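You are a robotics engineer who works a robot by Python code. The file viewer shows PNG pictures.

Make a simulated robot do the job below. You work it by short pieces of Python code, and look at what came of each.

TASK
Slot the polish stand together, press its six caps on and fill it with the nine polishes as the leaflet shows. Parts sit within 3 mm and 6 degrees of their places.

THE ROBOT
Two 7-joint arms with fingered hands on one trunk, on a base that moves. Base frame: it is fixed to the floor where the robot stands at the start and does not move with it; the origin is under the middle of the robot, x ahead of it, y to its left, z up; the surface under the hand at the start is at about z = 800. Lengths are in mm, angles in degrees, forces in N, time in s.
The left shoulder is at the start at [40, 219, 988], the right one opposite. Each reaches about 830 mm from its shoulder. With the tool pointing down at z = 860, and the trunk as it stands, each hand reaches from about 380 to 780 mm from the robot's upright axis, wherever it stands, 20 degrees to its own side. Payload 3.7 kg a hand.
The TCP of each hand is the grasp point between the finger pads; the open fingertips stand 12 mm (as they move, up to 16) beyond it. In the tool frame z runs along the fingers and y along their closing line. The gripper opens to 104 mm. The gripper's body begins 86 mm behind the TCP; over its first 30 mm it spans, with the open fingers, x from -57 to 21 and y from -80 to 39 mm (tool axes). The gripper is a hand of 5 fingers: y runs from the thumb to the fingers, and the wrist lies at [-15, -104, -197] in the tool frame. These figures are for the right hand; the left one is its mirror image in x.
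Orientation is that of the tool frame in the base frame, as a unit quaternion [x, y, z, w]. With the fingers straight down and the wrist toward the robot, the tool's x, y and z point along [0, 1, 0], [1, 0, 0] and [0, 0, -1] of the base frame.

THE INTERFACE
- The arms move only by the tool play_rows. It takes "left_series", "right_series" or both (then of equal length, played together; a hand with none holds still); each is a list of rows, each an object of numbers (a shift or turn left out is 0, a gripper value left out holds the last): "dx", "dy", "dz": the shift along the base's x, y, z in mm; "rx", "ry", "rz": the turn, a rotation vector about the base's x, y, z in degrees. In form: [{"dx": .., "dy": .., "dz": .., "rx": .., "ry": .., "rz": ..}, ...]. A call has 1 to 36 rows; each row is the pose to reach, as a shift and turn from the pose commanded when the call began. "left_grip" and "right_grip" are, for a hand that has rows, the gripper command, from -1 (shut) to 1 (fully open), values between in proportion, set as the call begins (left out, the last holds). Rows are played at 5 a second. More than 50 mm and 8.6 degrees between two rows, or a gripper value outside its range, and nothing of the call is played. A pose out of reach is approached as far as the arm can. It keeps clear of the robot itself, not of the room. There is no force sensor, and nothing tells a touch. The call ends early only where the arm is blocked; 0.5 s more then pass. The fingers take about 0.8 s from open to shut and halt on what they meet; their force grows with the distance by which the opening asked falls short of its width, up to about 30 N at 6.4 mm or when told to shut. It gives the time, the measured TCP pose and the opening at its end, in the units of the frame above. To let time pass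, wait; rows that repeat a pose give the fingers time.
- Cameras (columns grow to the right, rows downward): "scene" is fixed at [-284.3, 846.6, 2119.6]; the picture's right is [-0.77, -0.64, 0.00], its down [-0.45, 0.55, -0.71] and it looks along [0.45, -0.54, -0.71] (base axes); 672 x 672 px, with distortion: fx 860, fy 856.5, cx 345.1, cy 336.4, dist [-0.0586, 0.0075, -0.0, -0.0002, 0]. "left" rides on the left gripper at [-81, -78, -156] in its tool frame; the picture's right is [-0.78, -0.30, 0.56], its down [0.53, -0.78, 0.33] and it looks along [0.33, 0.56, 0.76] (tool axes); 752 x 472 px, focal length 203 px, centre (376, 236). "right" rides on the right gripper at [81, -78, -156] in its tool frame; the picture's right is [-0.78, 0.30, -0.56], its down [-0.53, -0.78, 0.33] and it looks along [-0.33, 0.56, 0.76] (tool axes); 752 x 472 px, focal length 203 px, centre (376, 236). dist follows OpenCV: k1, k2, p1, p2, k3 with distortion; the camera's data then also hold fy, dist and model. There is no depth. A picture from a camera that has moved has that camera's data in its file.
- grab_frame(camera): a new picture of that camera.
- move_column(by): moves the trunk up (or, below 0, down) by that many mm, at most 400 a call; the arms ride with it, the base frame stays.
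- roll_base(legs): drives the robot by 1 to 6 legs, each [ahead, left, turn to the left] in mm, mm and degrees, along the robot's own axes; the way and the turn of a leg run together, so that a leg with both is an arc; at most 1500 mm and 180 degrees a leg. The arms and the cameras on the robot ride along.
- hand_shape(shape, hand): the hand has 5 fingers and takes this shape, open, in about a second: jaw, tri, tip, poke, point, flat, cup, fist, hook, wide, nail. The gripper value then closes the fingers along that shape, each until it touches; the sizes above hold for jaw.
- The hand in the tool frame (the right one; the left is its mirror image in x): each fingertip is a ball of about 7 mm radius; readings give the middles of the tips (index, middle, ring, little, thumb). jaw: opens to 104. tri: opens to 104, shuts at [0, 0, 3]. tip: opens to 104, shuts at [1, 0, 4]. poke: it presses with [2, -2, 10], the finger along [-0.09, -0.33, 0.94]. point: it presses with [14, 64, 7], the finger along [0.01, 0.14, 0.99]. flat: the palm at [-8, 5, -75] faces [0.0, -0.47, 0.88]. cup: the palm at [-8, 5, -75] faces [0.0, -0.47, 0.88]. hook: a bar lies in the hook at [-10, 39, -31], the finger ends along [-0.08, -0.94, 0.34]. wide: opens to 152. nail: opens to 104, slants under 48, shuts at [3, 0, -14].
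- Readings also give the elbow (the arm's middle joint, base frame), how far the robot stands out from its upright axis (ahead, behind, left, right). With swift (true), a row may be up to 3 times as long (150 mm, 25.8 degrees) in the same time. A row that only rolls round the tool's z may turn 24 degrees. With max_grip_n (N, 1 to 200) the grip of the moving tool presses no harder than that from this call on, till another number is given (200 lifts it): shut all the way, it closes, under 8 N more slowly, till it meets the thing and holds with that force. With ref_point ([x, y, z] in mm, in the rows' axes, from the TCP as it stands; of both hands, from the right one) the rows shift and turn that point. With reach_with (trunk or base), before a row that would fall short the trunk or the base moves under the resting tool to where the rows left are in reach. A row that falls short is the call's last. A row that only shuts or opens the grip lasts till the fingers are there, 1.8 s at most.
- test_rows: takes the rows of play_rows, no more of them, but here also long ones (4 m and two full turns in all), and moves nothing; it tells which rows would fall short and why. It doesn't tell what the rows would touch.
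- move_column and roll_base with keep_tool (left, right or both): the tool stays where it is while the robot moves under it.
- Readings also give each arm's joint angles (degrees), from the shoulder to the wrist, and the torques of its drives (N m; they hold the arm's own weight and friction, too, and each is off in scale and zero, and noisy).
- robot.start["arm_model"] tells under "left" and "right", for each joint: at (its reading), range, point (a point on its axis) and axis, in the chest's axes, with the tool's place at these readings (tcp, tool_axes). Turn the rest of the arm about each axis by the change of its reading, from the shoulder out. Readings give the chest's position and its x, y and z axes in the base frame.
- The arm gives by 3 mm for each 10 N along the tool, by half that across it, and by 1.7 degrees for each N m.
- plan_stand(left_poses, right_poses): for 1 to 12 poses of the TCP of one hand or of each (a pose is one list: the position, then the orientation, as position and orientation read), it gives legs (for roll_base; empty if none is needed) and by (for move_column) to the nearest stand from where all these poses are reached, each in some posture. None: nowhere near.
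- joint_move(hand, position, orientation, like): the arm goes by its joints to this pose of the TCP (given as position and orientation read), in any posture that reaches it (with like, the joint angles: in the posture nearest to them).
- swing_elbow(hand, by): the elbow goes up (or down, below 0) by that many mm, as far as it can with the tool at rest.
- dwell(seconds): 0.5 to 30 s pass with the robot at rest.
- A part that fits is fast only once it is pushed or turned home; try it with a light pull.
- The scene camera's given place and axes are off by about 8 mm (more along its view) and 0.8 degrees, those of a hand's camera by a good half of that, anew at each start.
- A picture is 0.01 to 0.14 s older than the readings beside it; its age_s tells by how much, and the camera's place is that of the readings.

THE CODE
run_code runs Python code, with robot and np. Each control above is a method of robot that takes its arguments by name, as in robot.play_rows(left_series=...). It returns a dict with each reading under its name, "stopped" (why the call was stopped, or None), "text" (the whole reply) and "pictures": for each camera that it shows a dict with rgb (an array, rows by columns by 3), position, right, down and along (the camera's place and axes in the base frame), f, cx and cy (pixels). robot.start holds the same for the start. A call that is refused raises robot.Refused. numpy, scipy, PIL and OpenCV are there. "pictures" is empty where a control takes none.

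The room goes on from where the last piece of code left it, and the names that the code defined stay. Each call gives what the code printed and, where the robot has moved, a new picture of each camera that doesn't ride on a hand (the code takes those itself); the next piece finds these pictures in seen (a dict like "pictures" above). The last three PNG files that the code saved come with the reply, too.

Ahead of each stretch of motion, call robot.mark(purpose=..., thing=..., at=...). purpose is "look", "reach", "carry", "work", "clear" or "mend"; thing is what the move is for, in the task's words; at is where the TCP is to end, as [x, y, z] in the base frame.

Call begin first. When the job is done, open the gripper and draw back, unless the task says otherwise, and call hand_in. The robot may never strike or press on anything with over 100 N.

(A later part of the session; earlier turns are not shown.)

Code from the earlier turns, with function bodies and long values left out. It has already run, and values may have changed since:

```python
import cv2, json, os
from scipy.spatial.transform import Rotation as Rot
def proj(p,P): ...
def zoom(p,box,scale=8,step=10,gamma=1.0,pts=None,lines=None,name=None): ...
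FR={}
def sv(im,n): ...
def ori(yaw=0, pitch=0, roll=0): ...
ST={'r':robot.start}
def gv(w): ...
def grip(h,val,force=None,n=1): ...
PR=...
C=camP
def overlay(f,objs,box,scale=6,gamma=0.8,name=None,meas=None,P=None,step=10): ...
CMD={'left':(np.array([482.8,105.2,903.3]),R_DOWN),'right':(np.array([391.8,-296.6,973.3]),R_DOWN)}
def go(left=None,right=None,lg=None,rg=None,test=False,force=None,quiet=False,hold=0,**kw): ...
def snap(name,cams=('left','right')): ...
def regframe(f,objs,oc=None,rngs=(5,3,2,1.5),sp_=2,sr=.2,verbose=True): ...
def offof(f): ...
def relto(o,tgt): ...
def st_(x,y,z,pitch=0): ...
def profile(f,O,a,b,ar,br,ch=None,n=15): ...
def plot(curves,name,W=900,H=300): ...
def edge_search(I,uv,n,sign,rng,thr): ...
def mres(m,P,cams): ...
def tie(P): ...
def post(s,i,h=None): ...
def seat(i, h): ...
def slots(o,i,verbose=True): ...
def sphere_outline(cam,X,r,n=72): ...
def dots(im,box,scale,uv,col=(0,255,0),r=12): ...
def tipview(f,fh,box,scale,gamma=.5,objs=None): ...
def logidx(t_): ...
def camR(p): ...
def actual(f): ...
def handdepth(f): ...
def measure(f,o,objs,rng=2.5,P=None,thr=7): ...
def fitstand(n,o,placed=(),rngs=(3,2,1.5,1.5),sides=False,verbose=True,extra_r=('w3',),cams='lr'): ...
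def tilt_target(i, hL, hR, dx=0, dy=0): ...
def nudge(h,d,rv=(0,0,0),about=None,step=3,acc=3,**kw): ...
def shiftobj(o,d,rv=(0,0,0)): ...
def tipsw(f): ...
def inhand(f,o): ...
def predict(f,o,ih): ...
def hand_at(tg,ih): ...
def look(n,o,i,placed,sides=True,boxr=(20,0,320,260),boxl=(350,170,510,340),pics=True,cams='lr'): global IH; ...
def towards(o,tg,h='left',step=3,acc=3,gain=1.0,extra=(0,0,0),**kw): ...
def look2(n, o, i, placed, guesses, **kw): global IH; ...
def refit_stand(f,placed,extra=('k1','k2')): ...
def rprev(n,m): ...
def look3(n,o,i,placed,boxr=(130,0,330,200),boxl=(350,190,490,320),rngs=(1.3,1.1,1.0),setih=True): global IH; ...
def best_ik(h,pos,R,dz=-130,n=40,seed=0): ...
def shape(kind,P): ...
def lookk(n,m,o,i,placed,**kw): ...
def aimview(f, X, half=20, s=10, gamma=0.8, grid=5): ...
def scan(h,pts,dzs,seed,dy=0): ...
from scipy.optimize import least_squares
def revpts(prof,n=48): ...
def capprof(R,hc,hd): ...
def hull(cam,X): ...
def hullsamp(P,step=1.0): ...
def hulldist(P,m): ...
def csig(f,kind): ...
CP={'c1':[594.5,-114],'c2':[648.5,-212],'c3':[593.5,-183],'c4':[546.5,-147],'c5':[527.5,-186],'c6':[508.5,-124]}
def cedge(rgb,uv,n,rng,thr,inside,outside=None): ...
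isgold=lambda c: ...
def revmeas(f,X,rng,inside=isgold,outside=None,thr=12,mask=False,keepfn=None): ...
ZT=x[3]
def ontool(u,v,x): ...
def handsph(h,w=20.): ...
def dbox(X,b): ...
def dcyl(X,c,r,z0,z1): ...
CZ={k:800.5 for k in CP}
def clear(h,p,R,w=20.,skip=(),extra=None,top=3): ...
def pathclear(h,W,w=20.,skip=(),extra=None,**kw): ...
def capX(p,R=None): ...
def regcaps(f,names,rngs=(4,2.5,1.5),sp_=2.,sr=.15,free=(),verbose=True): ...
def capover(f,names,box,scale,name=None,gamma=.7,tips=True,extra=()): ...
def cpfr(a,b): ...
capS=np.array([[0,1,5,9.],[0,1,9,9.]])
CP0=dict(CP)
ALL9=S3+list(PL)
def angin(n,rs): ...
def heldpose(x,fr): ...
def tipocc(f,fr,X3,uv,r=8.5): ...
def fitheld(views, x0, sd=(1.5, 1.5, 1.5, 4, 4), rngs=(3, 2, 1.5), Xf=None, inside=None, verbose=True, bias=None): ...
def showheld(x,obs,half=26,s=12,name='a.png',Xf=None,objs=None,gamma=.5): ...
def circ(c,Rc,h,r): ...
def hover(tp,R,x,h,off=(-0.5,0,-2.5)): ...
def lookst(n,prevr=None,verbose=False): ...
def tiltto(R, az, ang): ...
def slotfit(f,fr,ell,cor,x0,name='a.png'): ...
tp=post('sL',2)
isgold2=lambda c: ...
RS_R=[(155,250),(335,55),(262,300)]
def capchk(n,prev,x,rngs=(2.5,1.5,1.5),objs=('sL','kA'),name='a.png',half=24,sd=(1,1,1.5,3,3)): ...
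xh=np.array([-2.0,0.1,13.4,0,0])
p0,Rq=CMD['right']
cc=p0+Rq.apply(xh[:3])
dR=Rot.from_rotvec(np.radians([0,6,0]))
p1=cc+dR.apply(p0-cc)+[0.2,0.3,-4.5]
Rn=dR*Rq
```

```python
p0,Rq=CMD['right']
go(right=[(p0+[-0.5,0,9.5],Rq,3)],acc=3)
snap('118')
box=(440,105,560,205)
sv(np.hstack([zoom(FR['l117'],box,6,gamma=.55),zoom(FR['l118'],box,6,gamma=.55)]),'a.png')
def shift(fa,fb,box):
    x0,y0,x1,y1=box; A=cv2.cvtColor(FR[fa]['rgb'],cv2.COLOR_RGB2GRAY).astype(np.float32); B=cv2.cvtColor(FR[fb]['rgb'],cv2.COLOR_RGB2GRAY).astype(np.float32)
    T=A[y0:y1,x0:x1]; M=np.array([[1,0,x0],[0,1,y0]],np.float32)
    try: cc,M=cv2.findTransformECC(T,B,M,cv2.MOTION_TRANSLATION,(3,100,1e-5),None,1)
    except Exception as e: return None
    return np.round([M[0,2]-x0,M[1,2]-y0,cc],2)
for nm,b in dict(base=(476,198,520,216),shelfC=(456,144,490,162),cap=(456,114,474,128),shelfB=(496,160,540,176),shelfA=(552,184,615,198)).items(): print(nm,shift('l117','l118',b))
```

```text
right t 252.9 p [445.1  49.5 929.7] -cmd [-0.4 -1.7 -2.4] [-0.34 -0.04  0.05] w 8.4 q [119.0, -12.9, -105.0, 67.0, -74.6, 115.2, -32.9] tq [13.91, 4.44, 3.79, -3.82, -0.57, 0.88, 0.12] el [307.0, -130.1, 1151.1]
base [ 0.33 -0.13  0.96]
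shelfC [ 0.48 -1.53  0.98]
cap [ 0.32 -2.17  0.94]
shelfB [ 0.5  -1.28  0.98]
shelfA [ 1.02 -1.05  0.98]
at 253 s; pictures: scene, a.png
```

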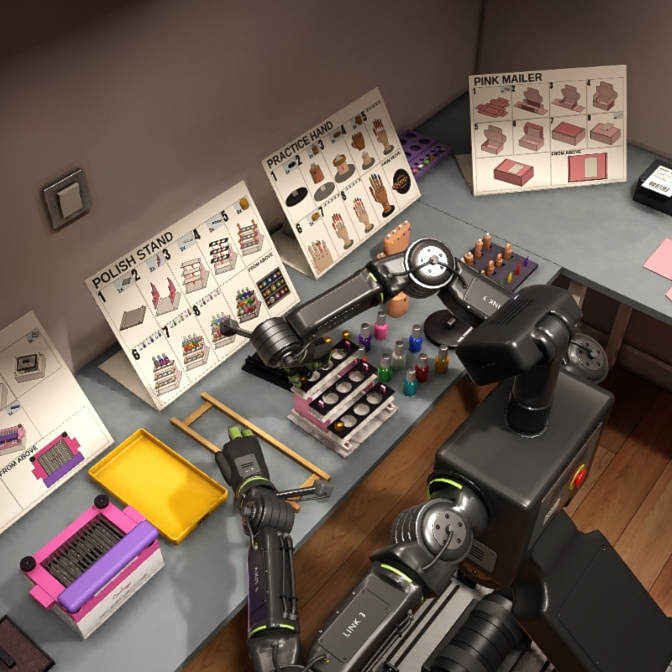

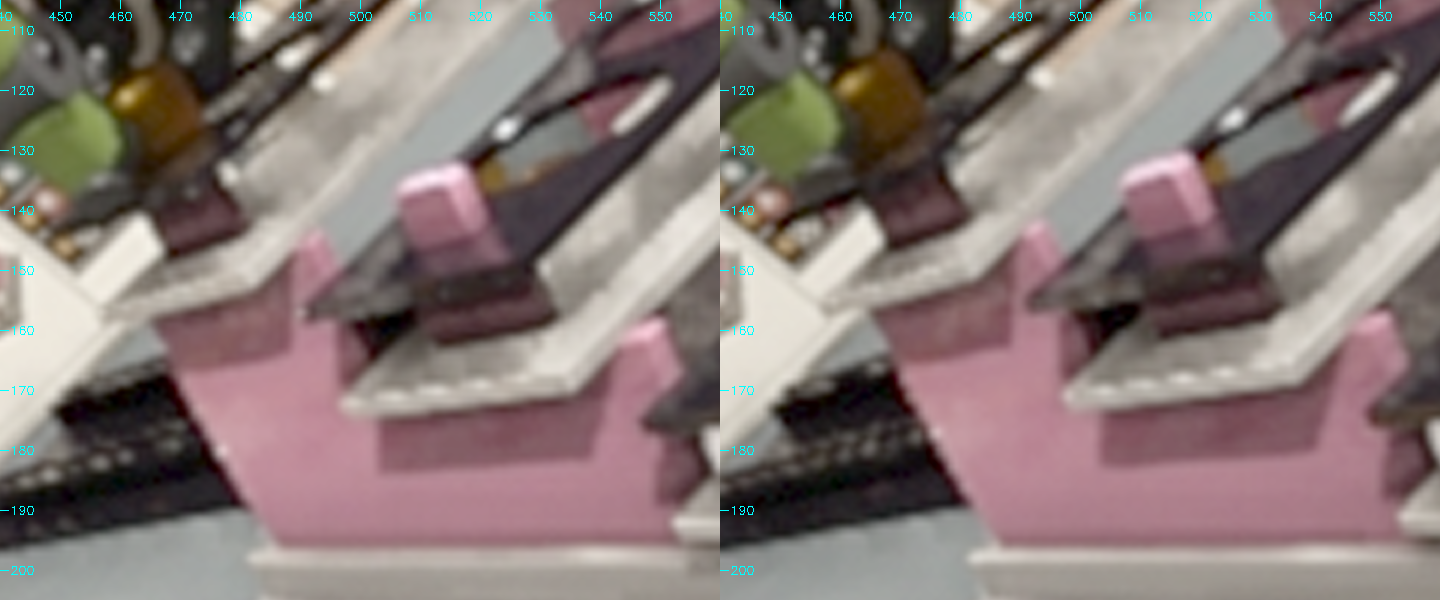

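```python
p0,Rq=CMD['right']
go(right=[(p0+[0,0,-3.8],Rq,3)],acc=3)
robot.mark(purpose='clear',thing='gold cap 2',at=[444,50,960])
grip('right',gv(27),force=200,n=2)
CP['s2']=tp[:2].copy(); CZ['s2']=tp[2]-10.1
for k in ('c1','c4','c5','c6'):
    for yw in (-15,-45,-70,-85,-92,-100,-108):
        R=ori(yw); print(k,yw,clear('right',np.r_[CP[k],ZT]-R.apply([-0.7,0.8,12.5]),R,w=26,skip=(k,),top=3))
```

```text
right t 253.4 p [445.   51.  928.9] -cmd [-0.5 -0.2  0.6] [-0.33 -0.15 -0.06] w 8.4 q [118.8, -13.0, -105.0, 67.0, -74.7, 115.1, -32.6] tq [11.77, 2.65, 3.55, -2.72, -0.16, 0.31, 0.1] el [309.9, -129.5, 1150.6]
right t 254.9 p [445.6  50.  927.2] -cmd [ 0.1 -1.2 -1.1] [-0.35  0.07  0.05] w 25.6 q [118.8, -12.9, -105.1, 67.3, -74.7, 115.1, -32.5] tq [13.01, 3.32, 3.99, -3.2, -0.26, 0.56, 0.13] el [308.9, -129.0, 1151.0]
  tips [[8.0, 20.1, 4.6], [-8.5, 22.0, 3.9], [-25.4, -5.4, -57.4], [-37.4, -7.7, -62.5], [0.6, -22.1, 3.1]]
c1 -15 [(15.6, 'H', [0, -20, 3]), (28.9, 'c4', [0, -25, -8]), (41.1, 'kC', [-16, -73, -156])]
c1 -45 [(7.2, 'H', [0, -20, 3]), (36.6, 'c4', [-27, 14, -37]), (47.3, 'kC', [-17, -69, -151])]
c1 -70 [(3.6, 'H', [0, -20, 3]), (28.6, 'c4', [-27, 22, -34]), (49.9, 'c5', [-43, 18, -43])]
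c1 -85 [(3.1, 'H', [0, -20, 3]), (25.7, 'c4', [-27, 22, -34]), (45.2, 'c6', [-43, 18, -43])]
c1 -92 [(3.4, 'H', [0, -20, 3]), (22.5, 'c4', [-8, 33, -6]), (43.1, 'c6', [-43, 18, -43])]
c1 -100 [(4.1, 'H', [0, -20, 3]), (18.1, 'c4', [-8, 33, -6]), (41.8, 'c6', [-43, 18, -43])]
c1 -108 [(5.1, 'H', [0, -20, 3]), (14.2, 'c4', [-8, 33, -6]), (41.6, 'c6', [-43, 18, -43])]
c4 -15 [(2.6, 'c6', [0, -25, -8]), (18.8, 'c1', [9, 29, -9]), (28.3, 'c5', [0, -20, 3])]
c4 -45 [(2.9, 'c6', [0, -25, -8]), (14.2, 'kC', [-17, -58, -136]), (17.9, 'c5', [-8, 20, 4])]
c4 -70 [(7.4, 'c5', [-8, 33, -6]), (12.1, 'c6', [0, -25, -8]), (16.5, 'purple', [-44, 20, -60])]
c4 -85 [(-0.7, 'c5', [-8, 33, -6]), (12.7, 'purple', [-44, 20, -60]), (18.8, 'c6', [0, -25, -8])]
c4 -92 [(-3.8, 'c5', [-8, 33, -6]), (13.5, 'purple', [-44, 20, -60]), (21.9, 'c6', [0, -25, -8])]
c4 -100 [(-5.7, 'c5', [-8, 33, -6]), (16.4, 'purple', [-44, 20, -60]), (25.5, 'c6', [0, -25, -8])]
c4 -108 [(-5.7, 'c5', [-8, 33, -6]), (20.8, 'purple', [-44, 20, -60]), (22.5, 'c1', [0, -30, -18])]
c5 -15 [(-11.0, 'purple', [0, -39, -56]), (18.7, 'c4', [8, 20, 4]), (25.4, 'pink', [-39, -3, -51])]
c5 -45 [(8.5, 'purple', [0, -39, -65]), (16.8, 'pink', [-41, 8, -47]), (23.0, 'c6', [0, -30, -18])]
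c5 -70 [(-1.6, 'purple', [-39, -3, -51]), (7.5, 'pink', [-44, 20, -60]), (13.9, 'c4', [0, -25, -8])]
c5 -85 [(-6.2, 'purple', [-39, -3, -51]), (7.5, 'c4', [0, -25, -8]), (10.7, 'pink', [-44, 20, -60])]
c5 -92 [(-6.9, 'purple', [-41, 8, -47]), (4.9, 'c4', [0, -25, -8]), (14.5, 'pink', [-44, 20, -60])]
c5 -100 [(-8.8, 'purple', [-41, 8, -47]), (2.5, 'c4', [0, -25, -8]), (18.8, 'pink', [-26, 26, -57])]
c5 -108 [(-12.5, 'purple', [-43, 18, -43]), (0.9, 'c4', [0, -25, -8]), (14.2, 'pink', [-7, 44, -29])]
c6 -15 [(-5.6, 'c4', [-8, 33, -6]), (1.7, 'kC', [-18, -42, -115]), (2.0, 'orange', [0, -39, -56])]
c6 -45 [(-17.9, 'kC', [-18, -42, -115]), (-10.5, 'sR', [-17, -54, -130]), (-2.1, 'wC', [-18, -42, -115])]
c6 -70 [(-15.6, 'kC', [-18, -42, -115]), (-5.3, 'sR', [-18, -50, -125]), (-1.1, 'wC', [-18, -35, -112])]
c6 -85 [(-7.0, 'kC', [-18, -35, -112]), (3.0, 'wC', [-18, -28, -110]), (3.6, 'sR', [-18, -42, -115])]
c6 -92 [(-3.5, 'kC', [-18, -28, -110]), (2.5, 'orange', [-44, 19, -51]), (4.6, 'H', [0, -20, 3])]
c6 -100 [(-1.7, 'orange', [-44, 19, -51]), (-0.2, 'kC', [-18, -21, -108]), (4.4, 'purple', [-7, 44, -29])]
c6 -108 [(-3.2, 'orange', [-44, 19, -51]), (2.2, 'kC', [-18, -14, -105]), (2.8, 'purple', [-7, 44, -29])]
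at 255 s; pictures: scene
```

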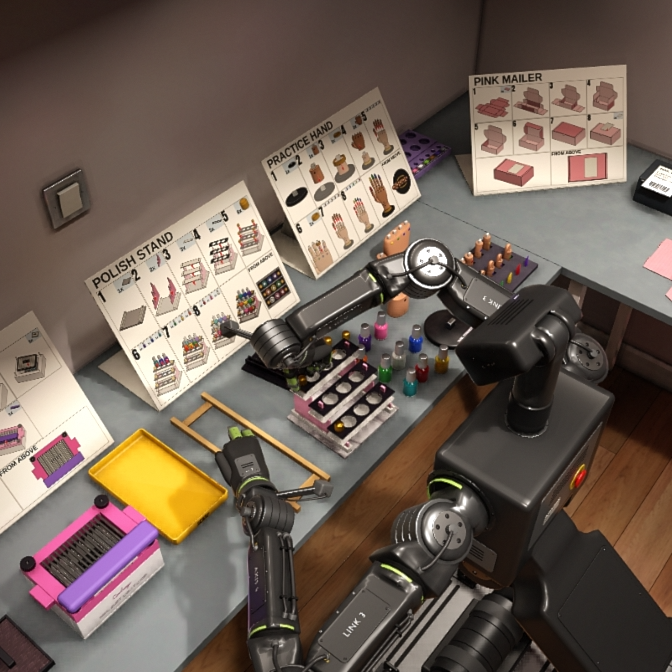

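```python
import itertools,time
POSTS={'fR':('sR',0,'kA'),'mL':('sL',1,'kB'),'mR':('sR',1,'kB'),'bR':('sR',2,'kC')}
inh=np.array([-0.9,0.6,12.8])
def tcpfor(base,R):
    # ball-centre plane passes through the cap's axis 9.3 mm above its base
    return np.array(base)+[0,0,9.3]-R.apply([-0.9,0.6,3.5])
def RR(yw,lx,ly): return Rot.from_rotvec(np.radians([-ly,lx,0]))*ori(yw)   # top of the hand leans toward +x by lx, +y by ly
t0=time.time()
grid=[(yw,lx,ly) for yw in range(-130,31,10) for lx in (-8,-4,0,4,8) for ly in (-8,-4,0,4,8) if np.hypot(lx,ly)<=9]
PC={}
for nm,(s,i,k) in POSTS.items():
    b=post(s,i)-[0,0,10.1]
    PC[nm]={g:clear('right',tcpfor(b,RR(*g)),RR(*g),w=16,skip=(s,k),top=1)[0] for g in grid}
print(time.time()-t0)
for nm in POSTS: print(nm,[(yw,PC[nm][(yw,0,0)][0]) for yw in range(-130,31,10)])
def picktab(k,skip): 
    b=np.r_[CP[k],ZT]; return {g:clear('right',tcpfor(b,RR(*g)),RR(*g),w=24,skip=(k,)+tuple(skip),top=1)[0] for g in grid}
for k,skip in (('c1',()),('c4',('c1',)),('c4',('c1','c5')),('c5',('c1',)),('c5',('c1','c4')),('c6',('c1','c4','c5'))):
    T=picktab(k,skip)
    for nm in POSTS:
        best=sorted(((min(T[g][0],PC[nm][g][0]),g,T[g][:2],PC[nm][g][:2]) for g in grid),reverse=True)[:2]
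        print(k,skip,nm,best)
```

```text
8.754413604736328
fR [(-130, -0.9), (-120, 2.4), (-110, 6.4), (-100, 11.0), (-90, 8.8), (-80, 5.0), (-70, 0.1), (-60, -4.8), (-50, -8.5), (-40, -9.0), (-30, -9.0), (-20, -9.0), (-10, -9.0), (0, -9.0), (10, -8.9), (20, -8.9), (30, -8.9)]
mL [(-130, 1.1), (-120, 5.6), (-110, 10.1), (-100, 10.4), (-90, 5.8), (-80, 1.4), (-70, -2.4), (-60, -5.7), (-50, -8.3), (-40, -8.9), (-30, -8.9), (-20, -9.0), (-10, -9.0), (0, -10.5), (10, -11.5), (20, -9.0), (30, -9.0)]
mR [(-130, -0.8), (-120, 2.7), (-110, 6.7), (-100, 11.1), (-90, 8.4), (-80, 5.2), (-70, 0.4), (-60, -4.6), (-50, -8.4), (-40, -8.9), (-30, -8.9), (-20, -8.9), (-10, -9.0), (0, -9.0), (10, -9.0), (20, -9.0), (30, -9.0)]
bR [(-130, 22.0), (-120, 22.0), (-110, 22.0), (-100, 22.0), (-90, 22.0), (-80, 22.0), (-70, 22.0), (-60, 22.0), (-50, 22.0), (-40, 22.0), (-30, 22.0), (-20, 22.0), (-10, 22.0), (0, 22.0), (10, 22.0), (20, 22.0), (30, 22.0)]
c1 () fR [(8.1, (-110, -4, -8), (8.1, 'H'), (8.9, 'kB')), (7.6, (-110, -8, -4), (7.6, 'H'), (10.3, 'kB'))]
c1 () mL [(8.2, (-120, -8, 4), (8.2, 'c4'), (8.9, 'kC')), (8.1, (-110, -4, -8), (8.1, 'H'), (10.5, 'kC'))]
c1 () mR [(8.1, (-110, -4, -8), (8.1, 'H'), (9.1, 'kC')), (7.6, (-110, -8, -4), (7.6, 'H'), (10.5, 'kC'))]
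c1 () bR [(18.3, (-10, 8, -4), (18.3, 'H'), (19.5, 'wC')), (18.1, (-10, 8, 0), (18.1, 'H'), (19.8, 'wC'))]
c4 ('c1',) fR [(3.8, (-80, -4, 8), (3.8, 'c5'), (4.3, 'kB')), (3.5, (-80, 0, 8), (4.5, 'c5'), (3.5, 'kB'))]
c4 ('c1',) mL [(3.6, (-80, -4, 8), (3.8, 'c5'), (3.6, 'kC')), (2.9, (-130, 0, 8), (3.3, 'c5'), (2.9, 'kC'))]
c4 ('c1',) mR [(3.8, (-80, -4, 8), (3.8, 'c5'), (4.6, 'kC')), (3.7, (-80, 0, 8), (4.5, 'c5'), (3.7, 'kC'))]
c4 ('c1',) bR [(15.5, (20, 8, 4), (15.5, 'c5'), (19.6, 'wC')), (15.3, (20, 4, 8), (15.3, 'c6'), (19.3, 'wC'))]
c4 ('c1', 'c5') fR [(11.7, (-100, -4, 8), (20.4, 'purple'), (11.7, 'wB')), (11.7, (-100, -8, 4), (13.9, 'purple'), (11.7, 'wB'))]
c4 ('c1', 'c5') mL [(12.7, (-110, -8, 0), (15.6, 'purple'), (12.7, 'wC')), (12.6, (-110, -8, 4), (18.7, 'purple'), (12.6, 'wC'))]
c4 ('c1', 'c5') mR [(11.3, (-100, -4, 8), (20.4, 'purple'), (11.3, 'wC')), (11.3, (-100, -8, 4), (13.9, 'purple'), (11.3, 'wC'))]
c4 ('c1', 'c5') bR [(22.0, (-110, 0, 0), (22.0, 'purple'), (22.0, 'wC')), (21.8, (-110, 4, 0), (25.3, 'purple'), (21.8, 'wC'))]
c5 ('c1',) fR [(3.8, (-80, 8, -4), (3.8, 'purple'), (4.2, 'kB')), (2.9, (-80, 8, 0), (2.9, 'purple'), (3.1, 'kB'))]
c5 ('c1',) mL [(2.1, (-90, 8, -4), (2.5, 'purple'), (2.1, 'kC')), (0.8, (-90, 8, 0), (0.8, 'purple'), (3.0, 'kC'))]
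c5 ('c1',) mR [(3.8, (-80, 8, -4), (3.8, 'purple'), (4.5, 'kC')), (2.9, (-80, 8, 0), (2.9, 'purple'), (3.4, 'kC'))]
c5 ('c1',) bR [(16.8, (-50, 8, 0), (16.8, 'purple'), (19.7, 'wC')), (16.5, (-50, 8, -4), (16.5, 'purple'), (19.3, 'wC'))]
c5 ('c1', 'c4') fR [(3.8, (-80, 8, -4), (3.8, 'purple'), (4.2, 'kB')), (2.9, (-80, 8, 0), (2.9, 'purple'), (3.1, 'kB'))]
c5 ('c1', 'c4') mL [(2.1, (-90, 8, -4), (2.5, 'purple'), (2.1, 'kC')), (0.8, (-90, 8, 0), (0.8, 'purple'), (3.0, 'kC'))]
c5 ('c1', 'c4') mR [(3.8, (-80, 8, -4), (3.8, 'purple'), (4.5, 'kC')), (2.9, (-80, 8, 0), (2.9, 'purple'), (3.4, 'kC'))]
c5 ('c1', 'c4') bR [(16.8, (-50, 8, 0), (16.8, 'purple'), (19.7, 'wC')), (16.5, (-50, 8, -4), (16.5, 'purple'), (19.3, 'wC'))]
c6 ('c1', 'c4', 'c5') fR [(7.0, (-90, 4, -8), (7.0, 'H'), (8.9, 'wB')), (6.4, (-100, 8, -4), (6.4, 'purple'), (7.5, 'kB'))]
c6 ('c1', 'c4', 'c5') mL [(6.4, (-100, 8, -4), (6.4, 'purple'), (7.1, 'kC')), (6.4, (-110, 8, 4), (6.4, 'H'), (8.7, 'kC'))]
c6 ('c1', 'c4', 'c5') mR [(7.0, (-90, 4, -8), (7.0, 'H'), (8.4, 'wC')), (6.4, (-100, 8, -4), (6.4, 'purple'), (7.7, 'kC'))]
c6 ('c1', 'c4', 'c5') bR [(11.6, (-20, 8, -4), (11.6, 'orange'), (19.6, 'wC')), (11.1, (-130, 8, 0), (11.1, 'purple'), (20.7, 'wC'))]
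at 255 s; pictures: none, as the robot has not moved
```

```python
p0,Rq=CMD['right']
R2=ori(-101); tgt=np.r_[CP['c1'],ZT]
W=[(p0+[0,0,24],Rq,12),(np.array([500,-5,962.]),ori(-88),40),(tgt+[-5,10,95],R2,45),(tgt+[3.5,1.5,55],R2,28),(tgt+[3.5,1.5,33],R2,14)]
pathclear('right',W,w=26)
go(right=W+[(tgt+[3.5,1.5,13],R2,14)],test=True)
robot.mark(purpose='reach',thing='gold cap 3',at=[594,-114,813])
go(right=W,rg=gv(25))
snap('119')
for i in range(6): PR['fr.r119.%d'%i]=PR['fr.r94.%d'%i]; PR['fr.l119.%d'%i]=0.
regframe('l119',ALL9,rngs=(4,3,2,1.5,1.5))
box=(440,95,620,205)
im=overlay('l119',ALL9,box,7)
for k in('s1','s2'): dots(im,box,7,hullsamp(hull(C('l119'),capX(np.r_[CP[k],CZ[k]]))[0])[0],(0,255,255))
sv(im,'a.png')
regcaps('r119',['c1','c4','c6','c5'])
p,R=actual('r119'); print('TCP-cap',(p-tgt).round(2),offof('r119'))
box=(270,200,470,400); im=overlay('r119',['H'],box,5,.7)
for k in ('c1','c4','c5','c6'): dots(im,box,5,hullsamp(hull(C('r119'),capX(np.r_[CP[k],ZT]))[0])[0],(0,255,255))
sv(im,'b.png')
```

```text
6s2 11s2 13s2 29s2 46kC 60kC 63kC 73c1 52c1 32c1 19c1 10c1
14 rows: every row is in reach
right fingertips at the last pose, as now bent (base frame): [[601.0, -135.0, 809.0], [583.0, -133.0, 809.0], [573.0, -103.0, 870.0], [561.0, -99.0, 876.0], [600.0, -92.0, 810.0]]
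right t 258.5 p [ 594.9 -111.5  833.8] -cmd [-1.5  1.5  0.4] [0.   0.   0.09] w 24.0 q [96.8, -6.0, -105.9, 31.7, -98.7, 113.7, -47.8] tq [17.68, 0.09, 2.73, -2.09, -0.37, 0.58, 0.09] el [353.6, -167.1, 1042.8]
l119 B:391/537(0.22) sR:96/116(0.32) sL:86/147(0.19) wA:170/207(0.19) wB:79/171(0.17) wC:119/188(0.21) kA:329/530(0.23) kB:262/389(0.19) kC:197/307(0.36)
r119 [('c1', 14), ('c4', 19), ('c5', 19)] res 0.305 fr [-2.13 -2.19  0.95 -0.05  0.03 -0.15] sd [0.74 0.74 1.1 ]
TCP-cap [-1.73  0.03 35.77] (array([-5.22573989, -1.47277494,  2.7661415 ]), array([ 0.03742193,  0.17434504, -0.0899865 ]))
at 259 s; pictures: scene, a.png, b.png
```

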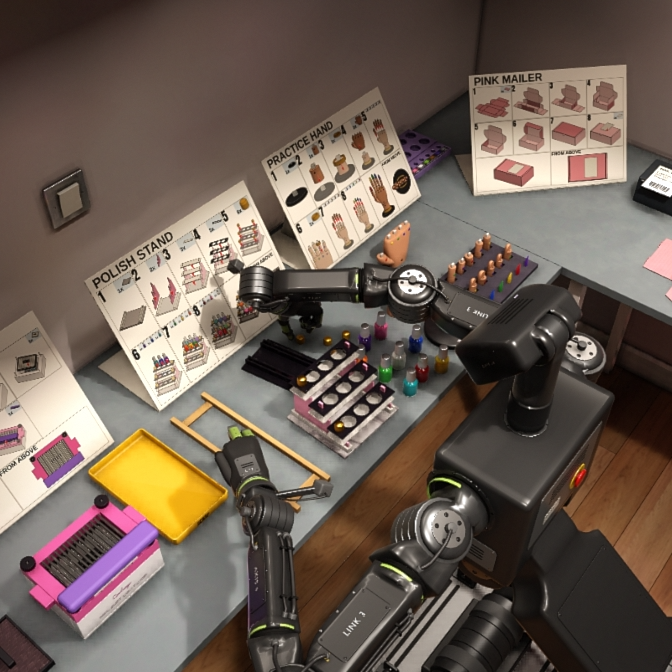

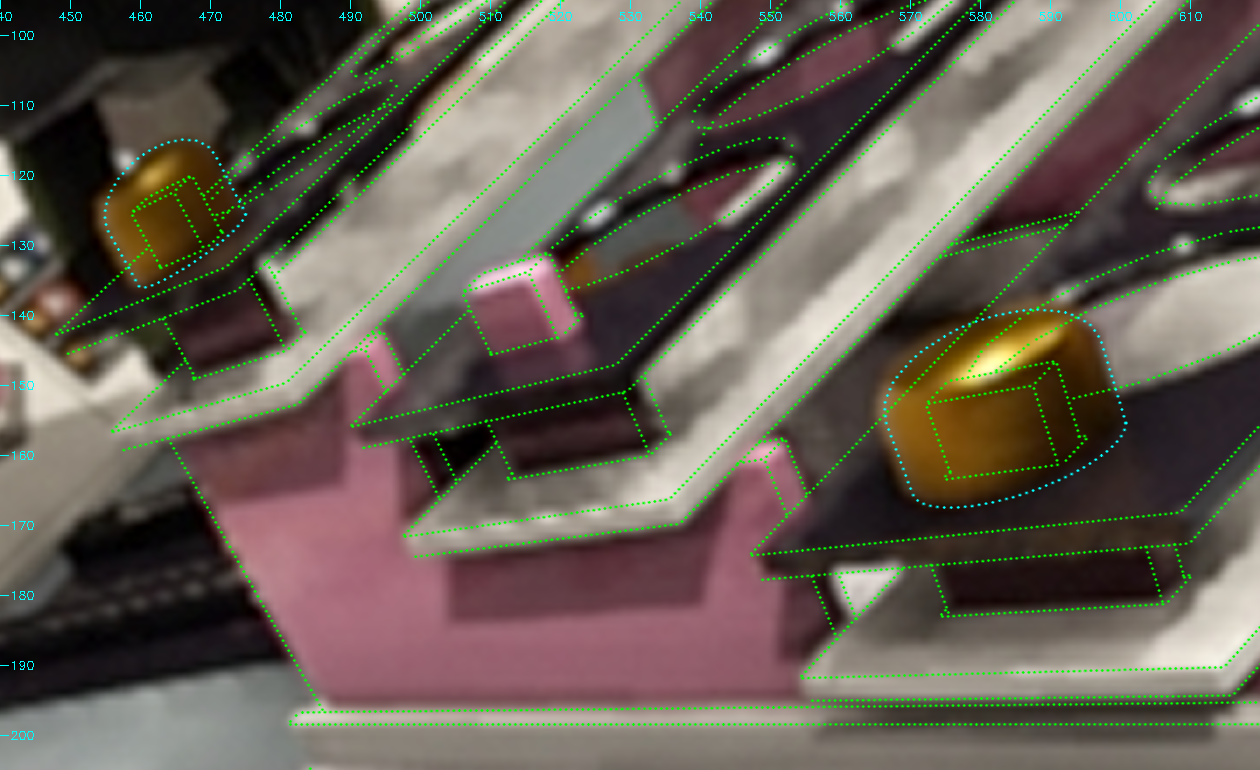

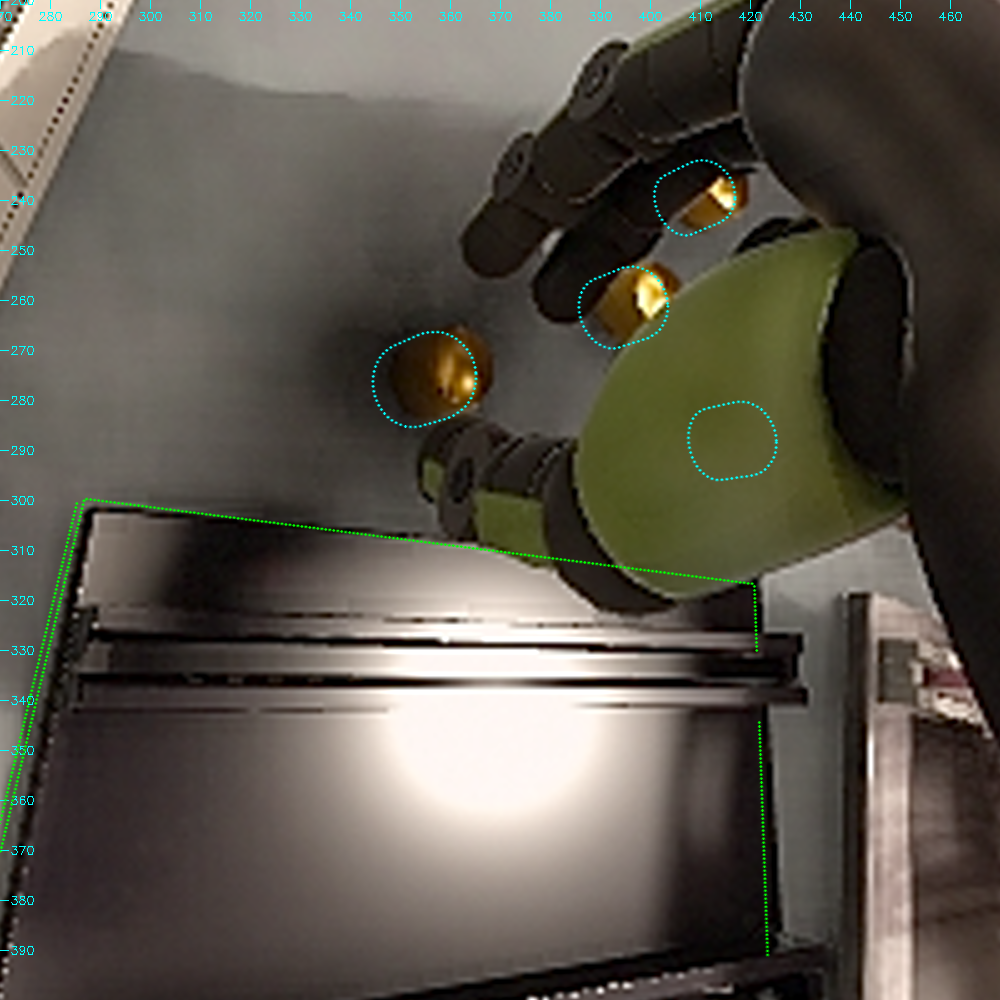

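```python
for i,v in enumerate([-1.5,-0.5,-3.8,0,0.05,0]): PR['fr.r119.%d'%i]=v
regcaps('r119',['c1','c4','c5'],rngs=(2,1.5,1.5))
p,R=actual('r119'); print('TCP-cap',(p-tgt).round(2),offof('r119'))
box=(270,200,560,440); im=overlay('r119',['H']+ALL9,box,4,.7)
for k in ('c1','c4','c5','c6'): dots(im,box,4,hullsamp(hull(C('r119'),capX(np.r_[CP[k],ZT]))[0])[0],(0,255,255))
sv(im,'b.png')
capover('r119',['c1','c4','c5'],(335,225,425,300),10,'a.png',gamma=.5)
```

```text
r119 [('c1', 13), ('c4', 26), ('c5', 16)] res 0.33 fr [ 0.69 -0.49 -0.82 -0.02 -0.04 -0.15] sd [0.97 0.67 1.26]
TCP-cap [ 1.28  1.82 33.85] (array([-2.22317792,  0.32251087,  0.84709365]), array([ 0.07023489,  0.10610293, -0.09308902]))
at 259 s; pictures: b.png, a.png
```

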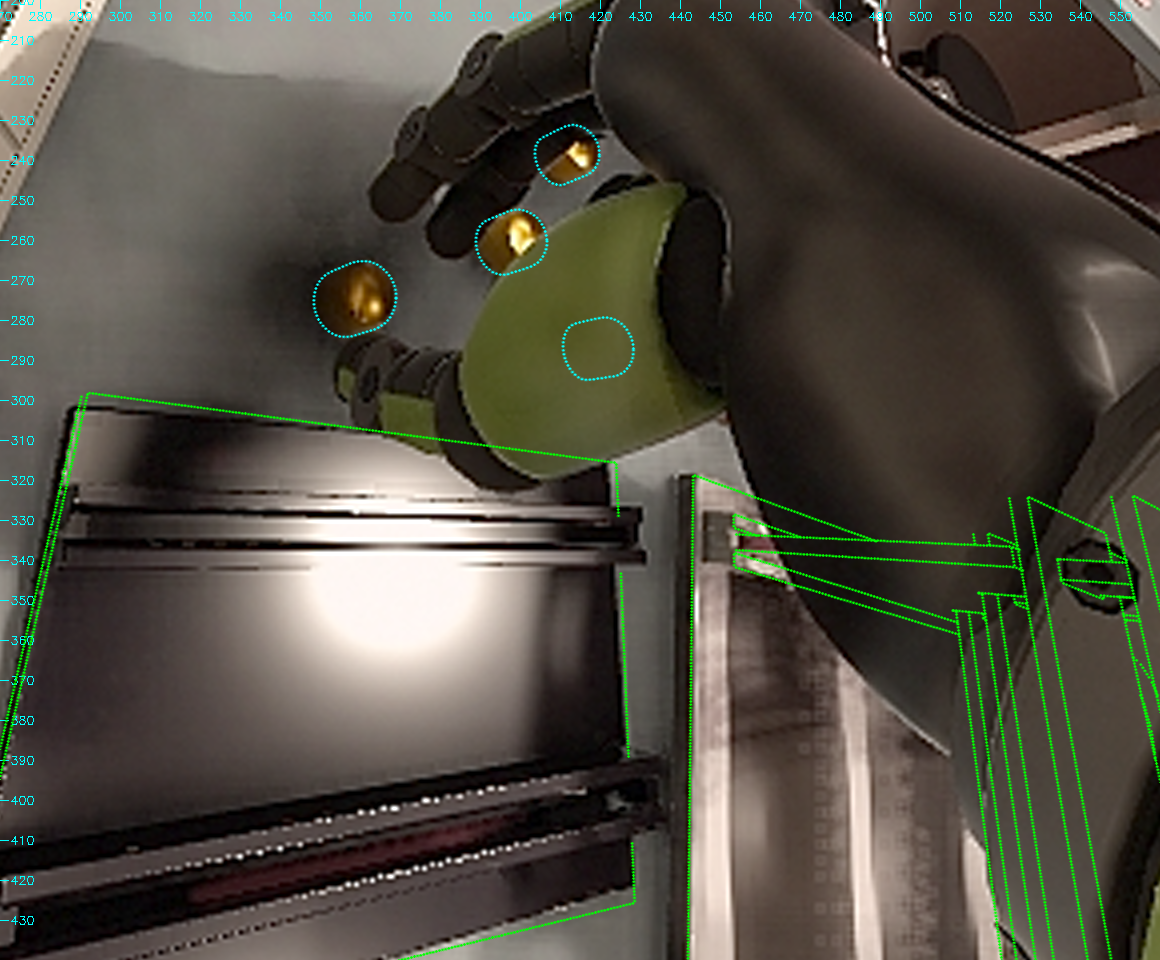

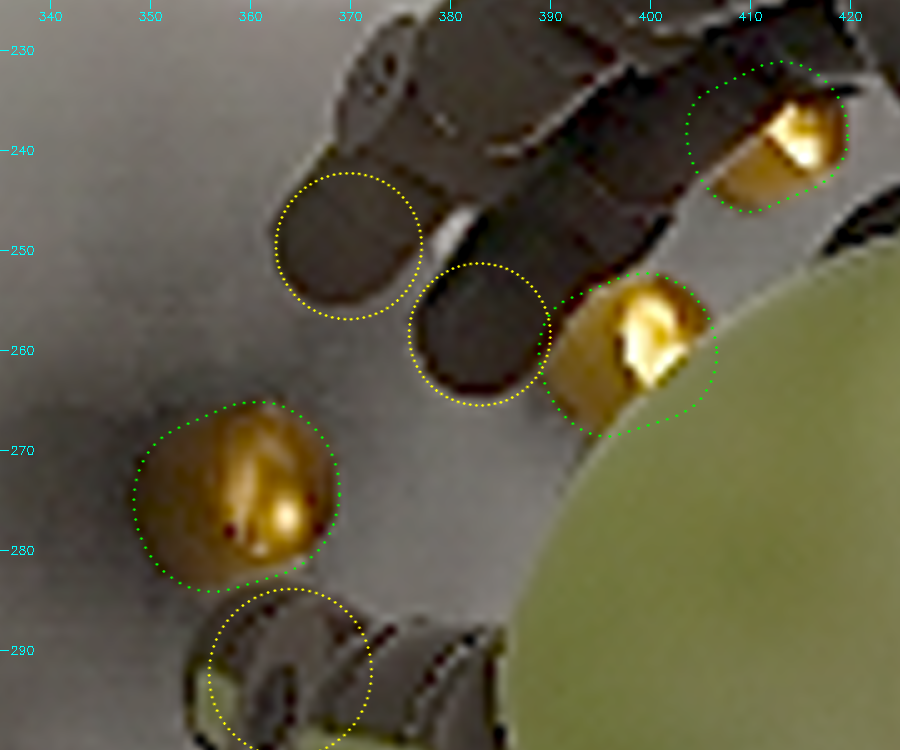

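```python
p0,Rq=CMD['right']
go(right=[(p0+[0.5,-0.3,-9],Rq,7),(p0+[0.5,-0.3,-19.6],Rq,5)],acc=3)
snap('120',('right',))
def captool(f,z,rs=None,x0=(-0.7,0.8)):
    # cap standing on the table, at a given depth in the tool frame: where is it sideways?
    for i in range(6): PR.setdefault('fr.%s.%d'%(f,i),0.)
    x,obs=fitheld([(f,f,rs)],[x0[0],x0[1],z,0,0],sd=(3,3,.01,.01,.01),rngs=(4,2.5,1.5),inside=isgold2); return x,obs
x,obs=captool('r120',ST['r']['right_position'][2]-801.0)
im=capover('r120',[],(335,235,425,310),10,None,gamma=.5,extra=[capX(*heldpose(x,'r120'))]); sv(im,'a.png')
```

```text
right t 259.9 p [ 595.  -113.2  812.6] -cmd [-1.9  0.1 -1.2] [ 0.    0.   -0.02] w 24.0 q [94.8, -5.9, -106.4, 31.8, -99.1, 112.0, -46.8] tq [17.73, -0.41, 2.46, -2.52, -0.51, 0.45, 0.11] el [349.8, -166.9, 1028.6]
[('r120', 32)] res 0.24 x [-0.73  0.21 11.6   0.   -0.  ] sd [0.34 0.32 0.01 0.01 0.01]
at 260 s; pictures: scene, a.png
```

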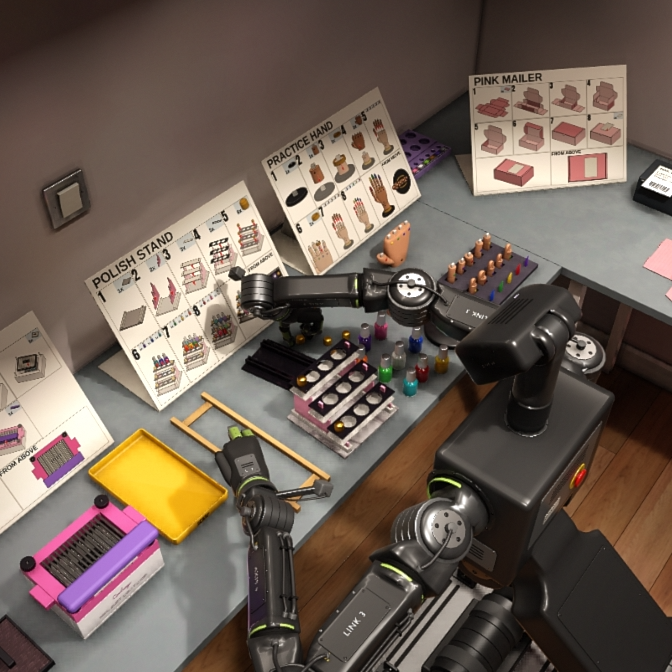

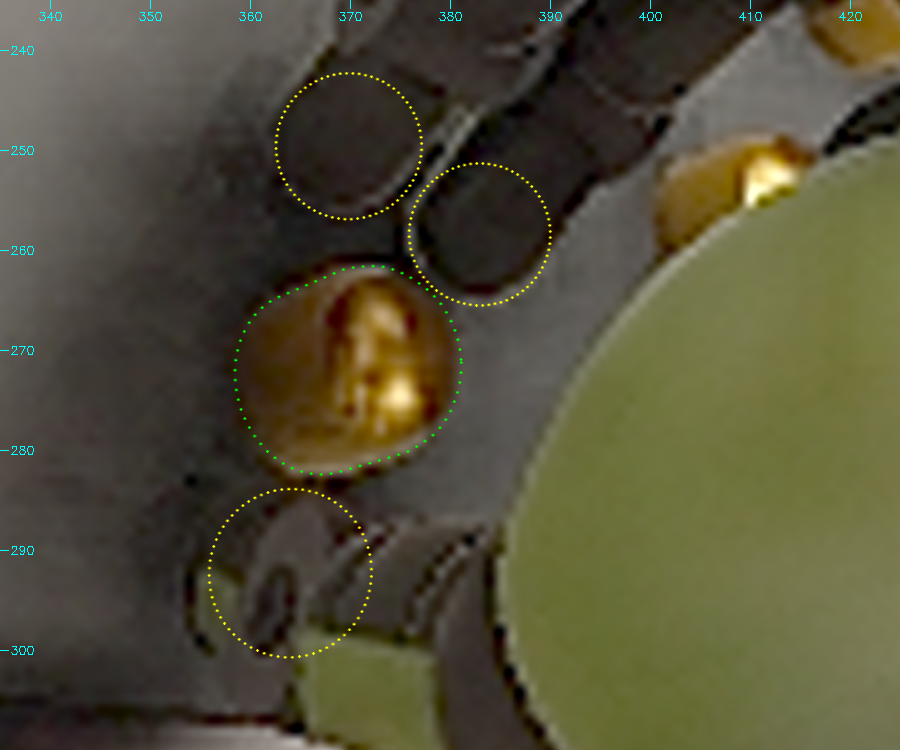

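```python
grip('right',-1,force=7,n=5)
CP0['c1']=CP.pop('c1')
robot.mark(purpose='carry',thing='gold cap 3',at=[398,52,898])
p0,Rq=CMD['right']
go(right=[(p0+[0,0,10],Rq,5),(p0+[-3,3,35],Rq,12)],acc=4)
snap('121',('right',))
print([ST['r']['right_fingertips'][i] for i in(0,1,4)])
for i in range(6): PR['fr.r121.%d'%i]=0.
x1,obs=fitheld([('r121','r121',RS_R)],[-1.2,0.5,13.0,0,0],sd=(1.5,1.5,.7,5,5),rngs=(3,2,1.5),inside=isgold2)
showheld(x1,obs,half=22,s=14)
RL=tiltto(ori(-90),130,35); XL=np.array([378,82,985.])
W=[(np.array([560,-80,930.]),Rq,40),(np.array([480,0,985.]),tiltto(ori(-95),130,14),45),(XL,RL,40)]
pathclear('right',W,w=10,extra=capS); go(right=W,test=True)
```

```text
right t 261.5 p [ 595.1 -113.2  812.8] -cmd [-1.8  0.1 -1. ] [ 0.    0.   -0.02] w 8.4 q [94.8, -5.9, -106.4, 31.8, -99.1, 112.0, -46.8] tq [17.62, -0.11, 2.42, -2.55, -0.37, 0.53, 0.09] el [349.8, -166.9, 1028.6]
  tips [[9.0, 11.5, 4.0], [-8.8, 12.8, 3.8], [-25.4, -8.0, -61.1], [-36.3, -7.8, -66.9], [-0.1, -13.0, 3.0]]
right t 263.0 p [ 593.5 -109.3  849.7] -cmd [-0.4  1.   0.9] [ 0.11 -0.01 -0.02] w 7.2 q [98.1, -6.8, -105.7, 30.5, -98.4, 114.8, -48.8] tq [17.8, -0.07, 2.82, -2.66, -0.42, 0.56, 0.11] el [351.1, -165.3, 1047.2]
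[[9.6, 11.5, 4.2], [-8.8, 12.8, 3.8], [0.1, -13.2, 3.4]]
[('r121', 17)] res 0.2 x [ -0.81   2.82  12.96 -26.56  -0.81] sd [0.41 0.64 0.69 4.75 4.99]
43H 59H 68kC 72kC 55kC 51kC 44s2 37s2 43s2 54s2 60s2
11 rows: every row is in reach
right fingertips at the last pose, as now bent (base frame): [[383.0, 74.0, 973.0], [366.0, 71.0, 978.0], [378.0, 57.0, 1048.0], [370.0, 54.0, 1057.0], [377.0, 95.0, 987.0]]
at 263 s; pictures: scene, a.png
```

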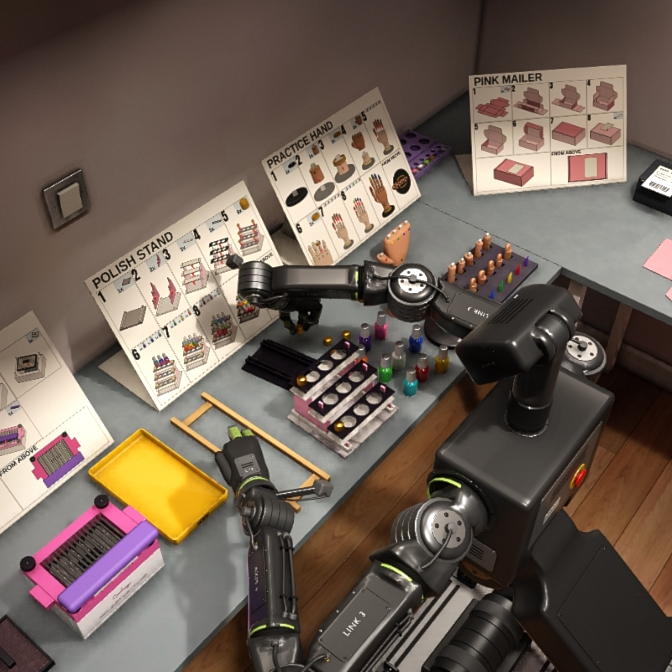

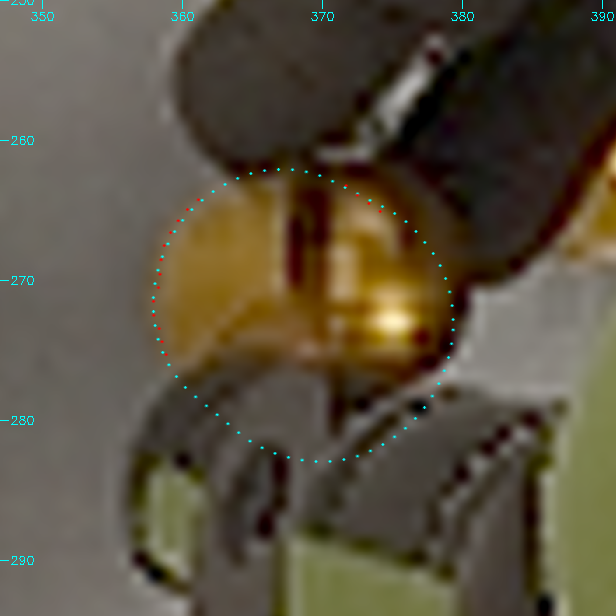

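```python
go(right=W)
snap('122')
for i in range(6): PR['fr.r122.%d'%i]=0.; PR['fr.l122.%d'%i]=0.
regframe('l122',ALL9,rngs=(4,3,2,1.5,1.5))
cb,Rc=heldpose(np.array([-1.2,2,12.5,0,0]),'r122'); uv=proj(C('l122'),cb[None])[0].round(); print(uv)
box=(uv[0]-25,max(0,uv[1]-30),uv[0]+25,uv[1]+25)
sv(zoom(FR['l122'],box,18,gamma=.8,step=5),'a.png'); print(box)
```

```text
right t 266.2 p [378.   80.4 986.3] -cmd [ 0.  -1.6  1.3] [-0.04  0.23 -0.06] w 6.9 q [121.3, -4.4, -99.9, 62.8, -41.6, 112.1, -28.1] tq [13.53, 3.27, 4.32, -3.7, 0.3, 0.31, 0.11] el [311.2, -174.4, 1167.3]
l122 B:387/537(0.19) sR:97/116(0.28) sL:77/162(0.22) wA:171/207(0.15) wB:81/170(0.21) wC:113/188(0.22) kA:296/527(0.26) kB:270/385(0.16) kC:226/306(0.34)
[471.  49.]
(np.float64(446.0), np.float64(19.0), np.float64(496.0), np.float64(74.0))
at 266 s; pictures: scene, a.png
```

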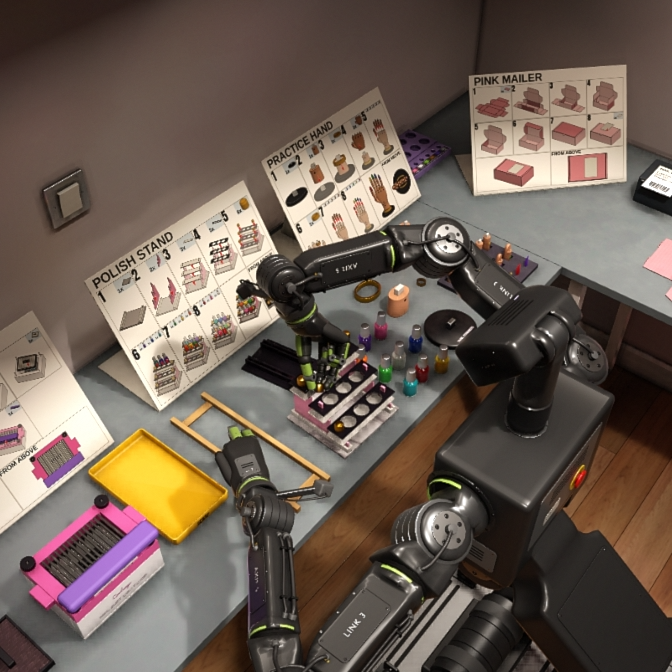

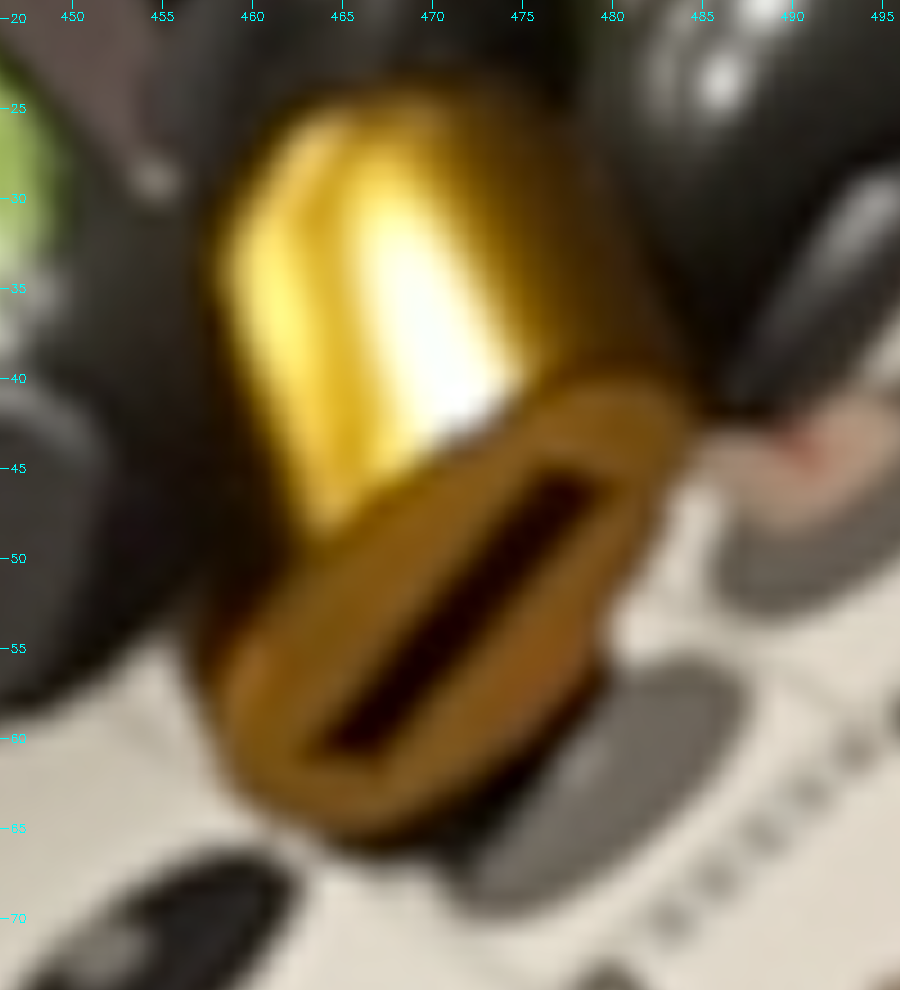

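```python
ell=np.array([(700,420),(640,368),(560,385),(450,445),(340,530),(240,630),(208,710),(235,795),(320,845),(420,825),(520,745),(600,650),(660,540)])/18+[446,19]
cor=np.array([(540,462),(615,470),(380,765),(295,757)])/18+[446,19]
z=slotfit('l122','r122',ell,cor,np.array([-1.2,2,12.5]))
from scipy.ndimage import gaussian_filter
def slotrefine(f,fr,z,verbose=True):
    # fit a blurred dark rectangle inside the base disc
    p,R=actual(fr); c=C(f); cb=p+R.apply(z[:3]); Rt=R*Rot.from_rotvec(np.radians([z[3],z[4],0])); a,b,n=Rt.as_matrix().T
    uv=proj(c,cb[None])[0].round().astype(int); h=20; ss=4
    U,V=np.meshgrid(uv[0]-h+(np.arange(2*h*ss)+.5)/ss-.5,uv[1]-h+(np.arange(2*h*ss)+.5)/ss-.5)
    g=np.array([[x,y] for x in np.linspace(-9,9,7) for y in np.linspace(-9,9,7)]); Hm=cv2.findHomography(proj(c,cb+g[:,:1]*a+g[:,1:]*b),g)[0]
    Q=cv2.perspectiveTransform(np.stack([U,V],-1).reshape(-1,1,2),Hm).reshape(U.shape+(2,))
    pad=np.pad(FR[f]['rgb'][...,0].astype(float),h,mode='edge'); I=pad[uv[1]:uv[1]+2*h,uv[0]:uv[0]+2*h]
    dn=lambda A:A.reshape(2*h,ss,2*h,ss).mean((1,3)); m=dn(np.hypot(Q[...,0],Q[...,1]))<7.0
    def mod(w):
        ca,sa=np.cos(np.radians(w[2])),np.sin(np.radians(w[2])); X=Q[...,0]-w[0]; Y=Q[...,1]-w[1]; x=X*ca+Y*sa; y=-X*sa+Y*ca
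        S=np.clip((w[3]/2-abs(x))/.3+.5,0,1)*np.clip((w[4]/2-abs(y))/.3+.5,0,1)
        return w[5]+(w[6]-w[5])*dn(gaussian_filter(S,abs(w[7])*ss))
    s=least_squares(lambda w:(mod(w)-I)[m],[0,0,z[5],10.8,4.6,np.median(I[m]),20,.6],diff_step=None,x_scale=[.3,.3,2,.3,.3,5,5,.1],loss='soft_l1',f_scale=8)
    if verbose: print('refined: centre',s.x[:2].round(2),'angle',round((s.x[2]+90)%180-90,1),'size',s.x[3:5].round(2),'blur',s.x[7].round(2),'rms',np.sqrt(np.mean(s.fun**2)).round(1))
    return (s.x[2]+90)%180-90
ang=slotrefine('l122','r122',z)
z0=z.copy(); z0[3:5]=0; slotrefine('l122','r122',z0)
```

```text
cost 16.6 pos [ 0.5  1.9 14.5] tilt [2.1 2.8] slot angle in tool (x->y) -14.1 +- 2.3 size [11.21  4.68  8.77]
refined: centre [0.13 0.29] angle -18.2 size [10.93  4.05] blur 0.73 rms 4.8
refined: centre [0.12 0.3 ] angle -22.8 size [10.62  4.12] blur 0.74 rms 5.1
at 266 s; pictures: a.png
```

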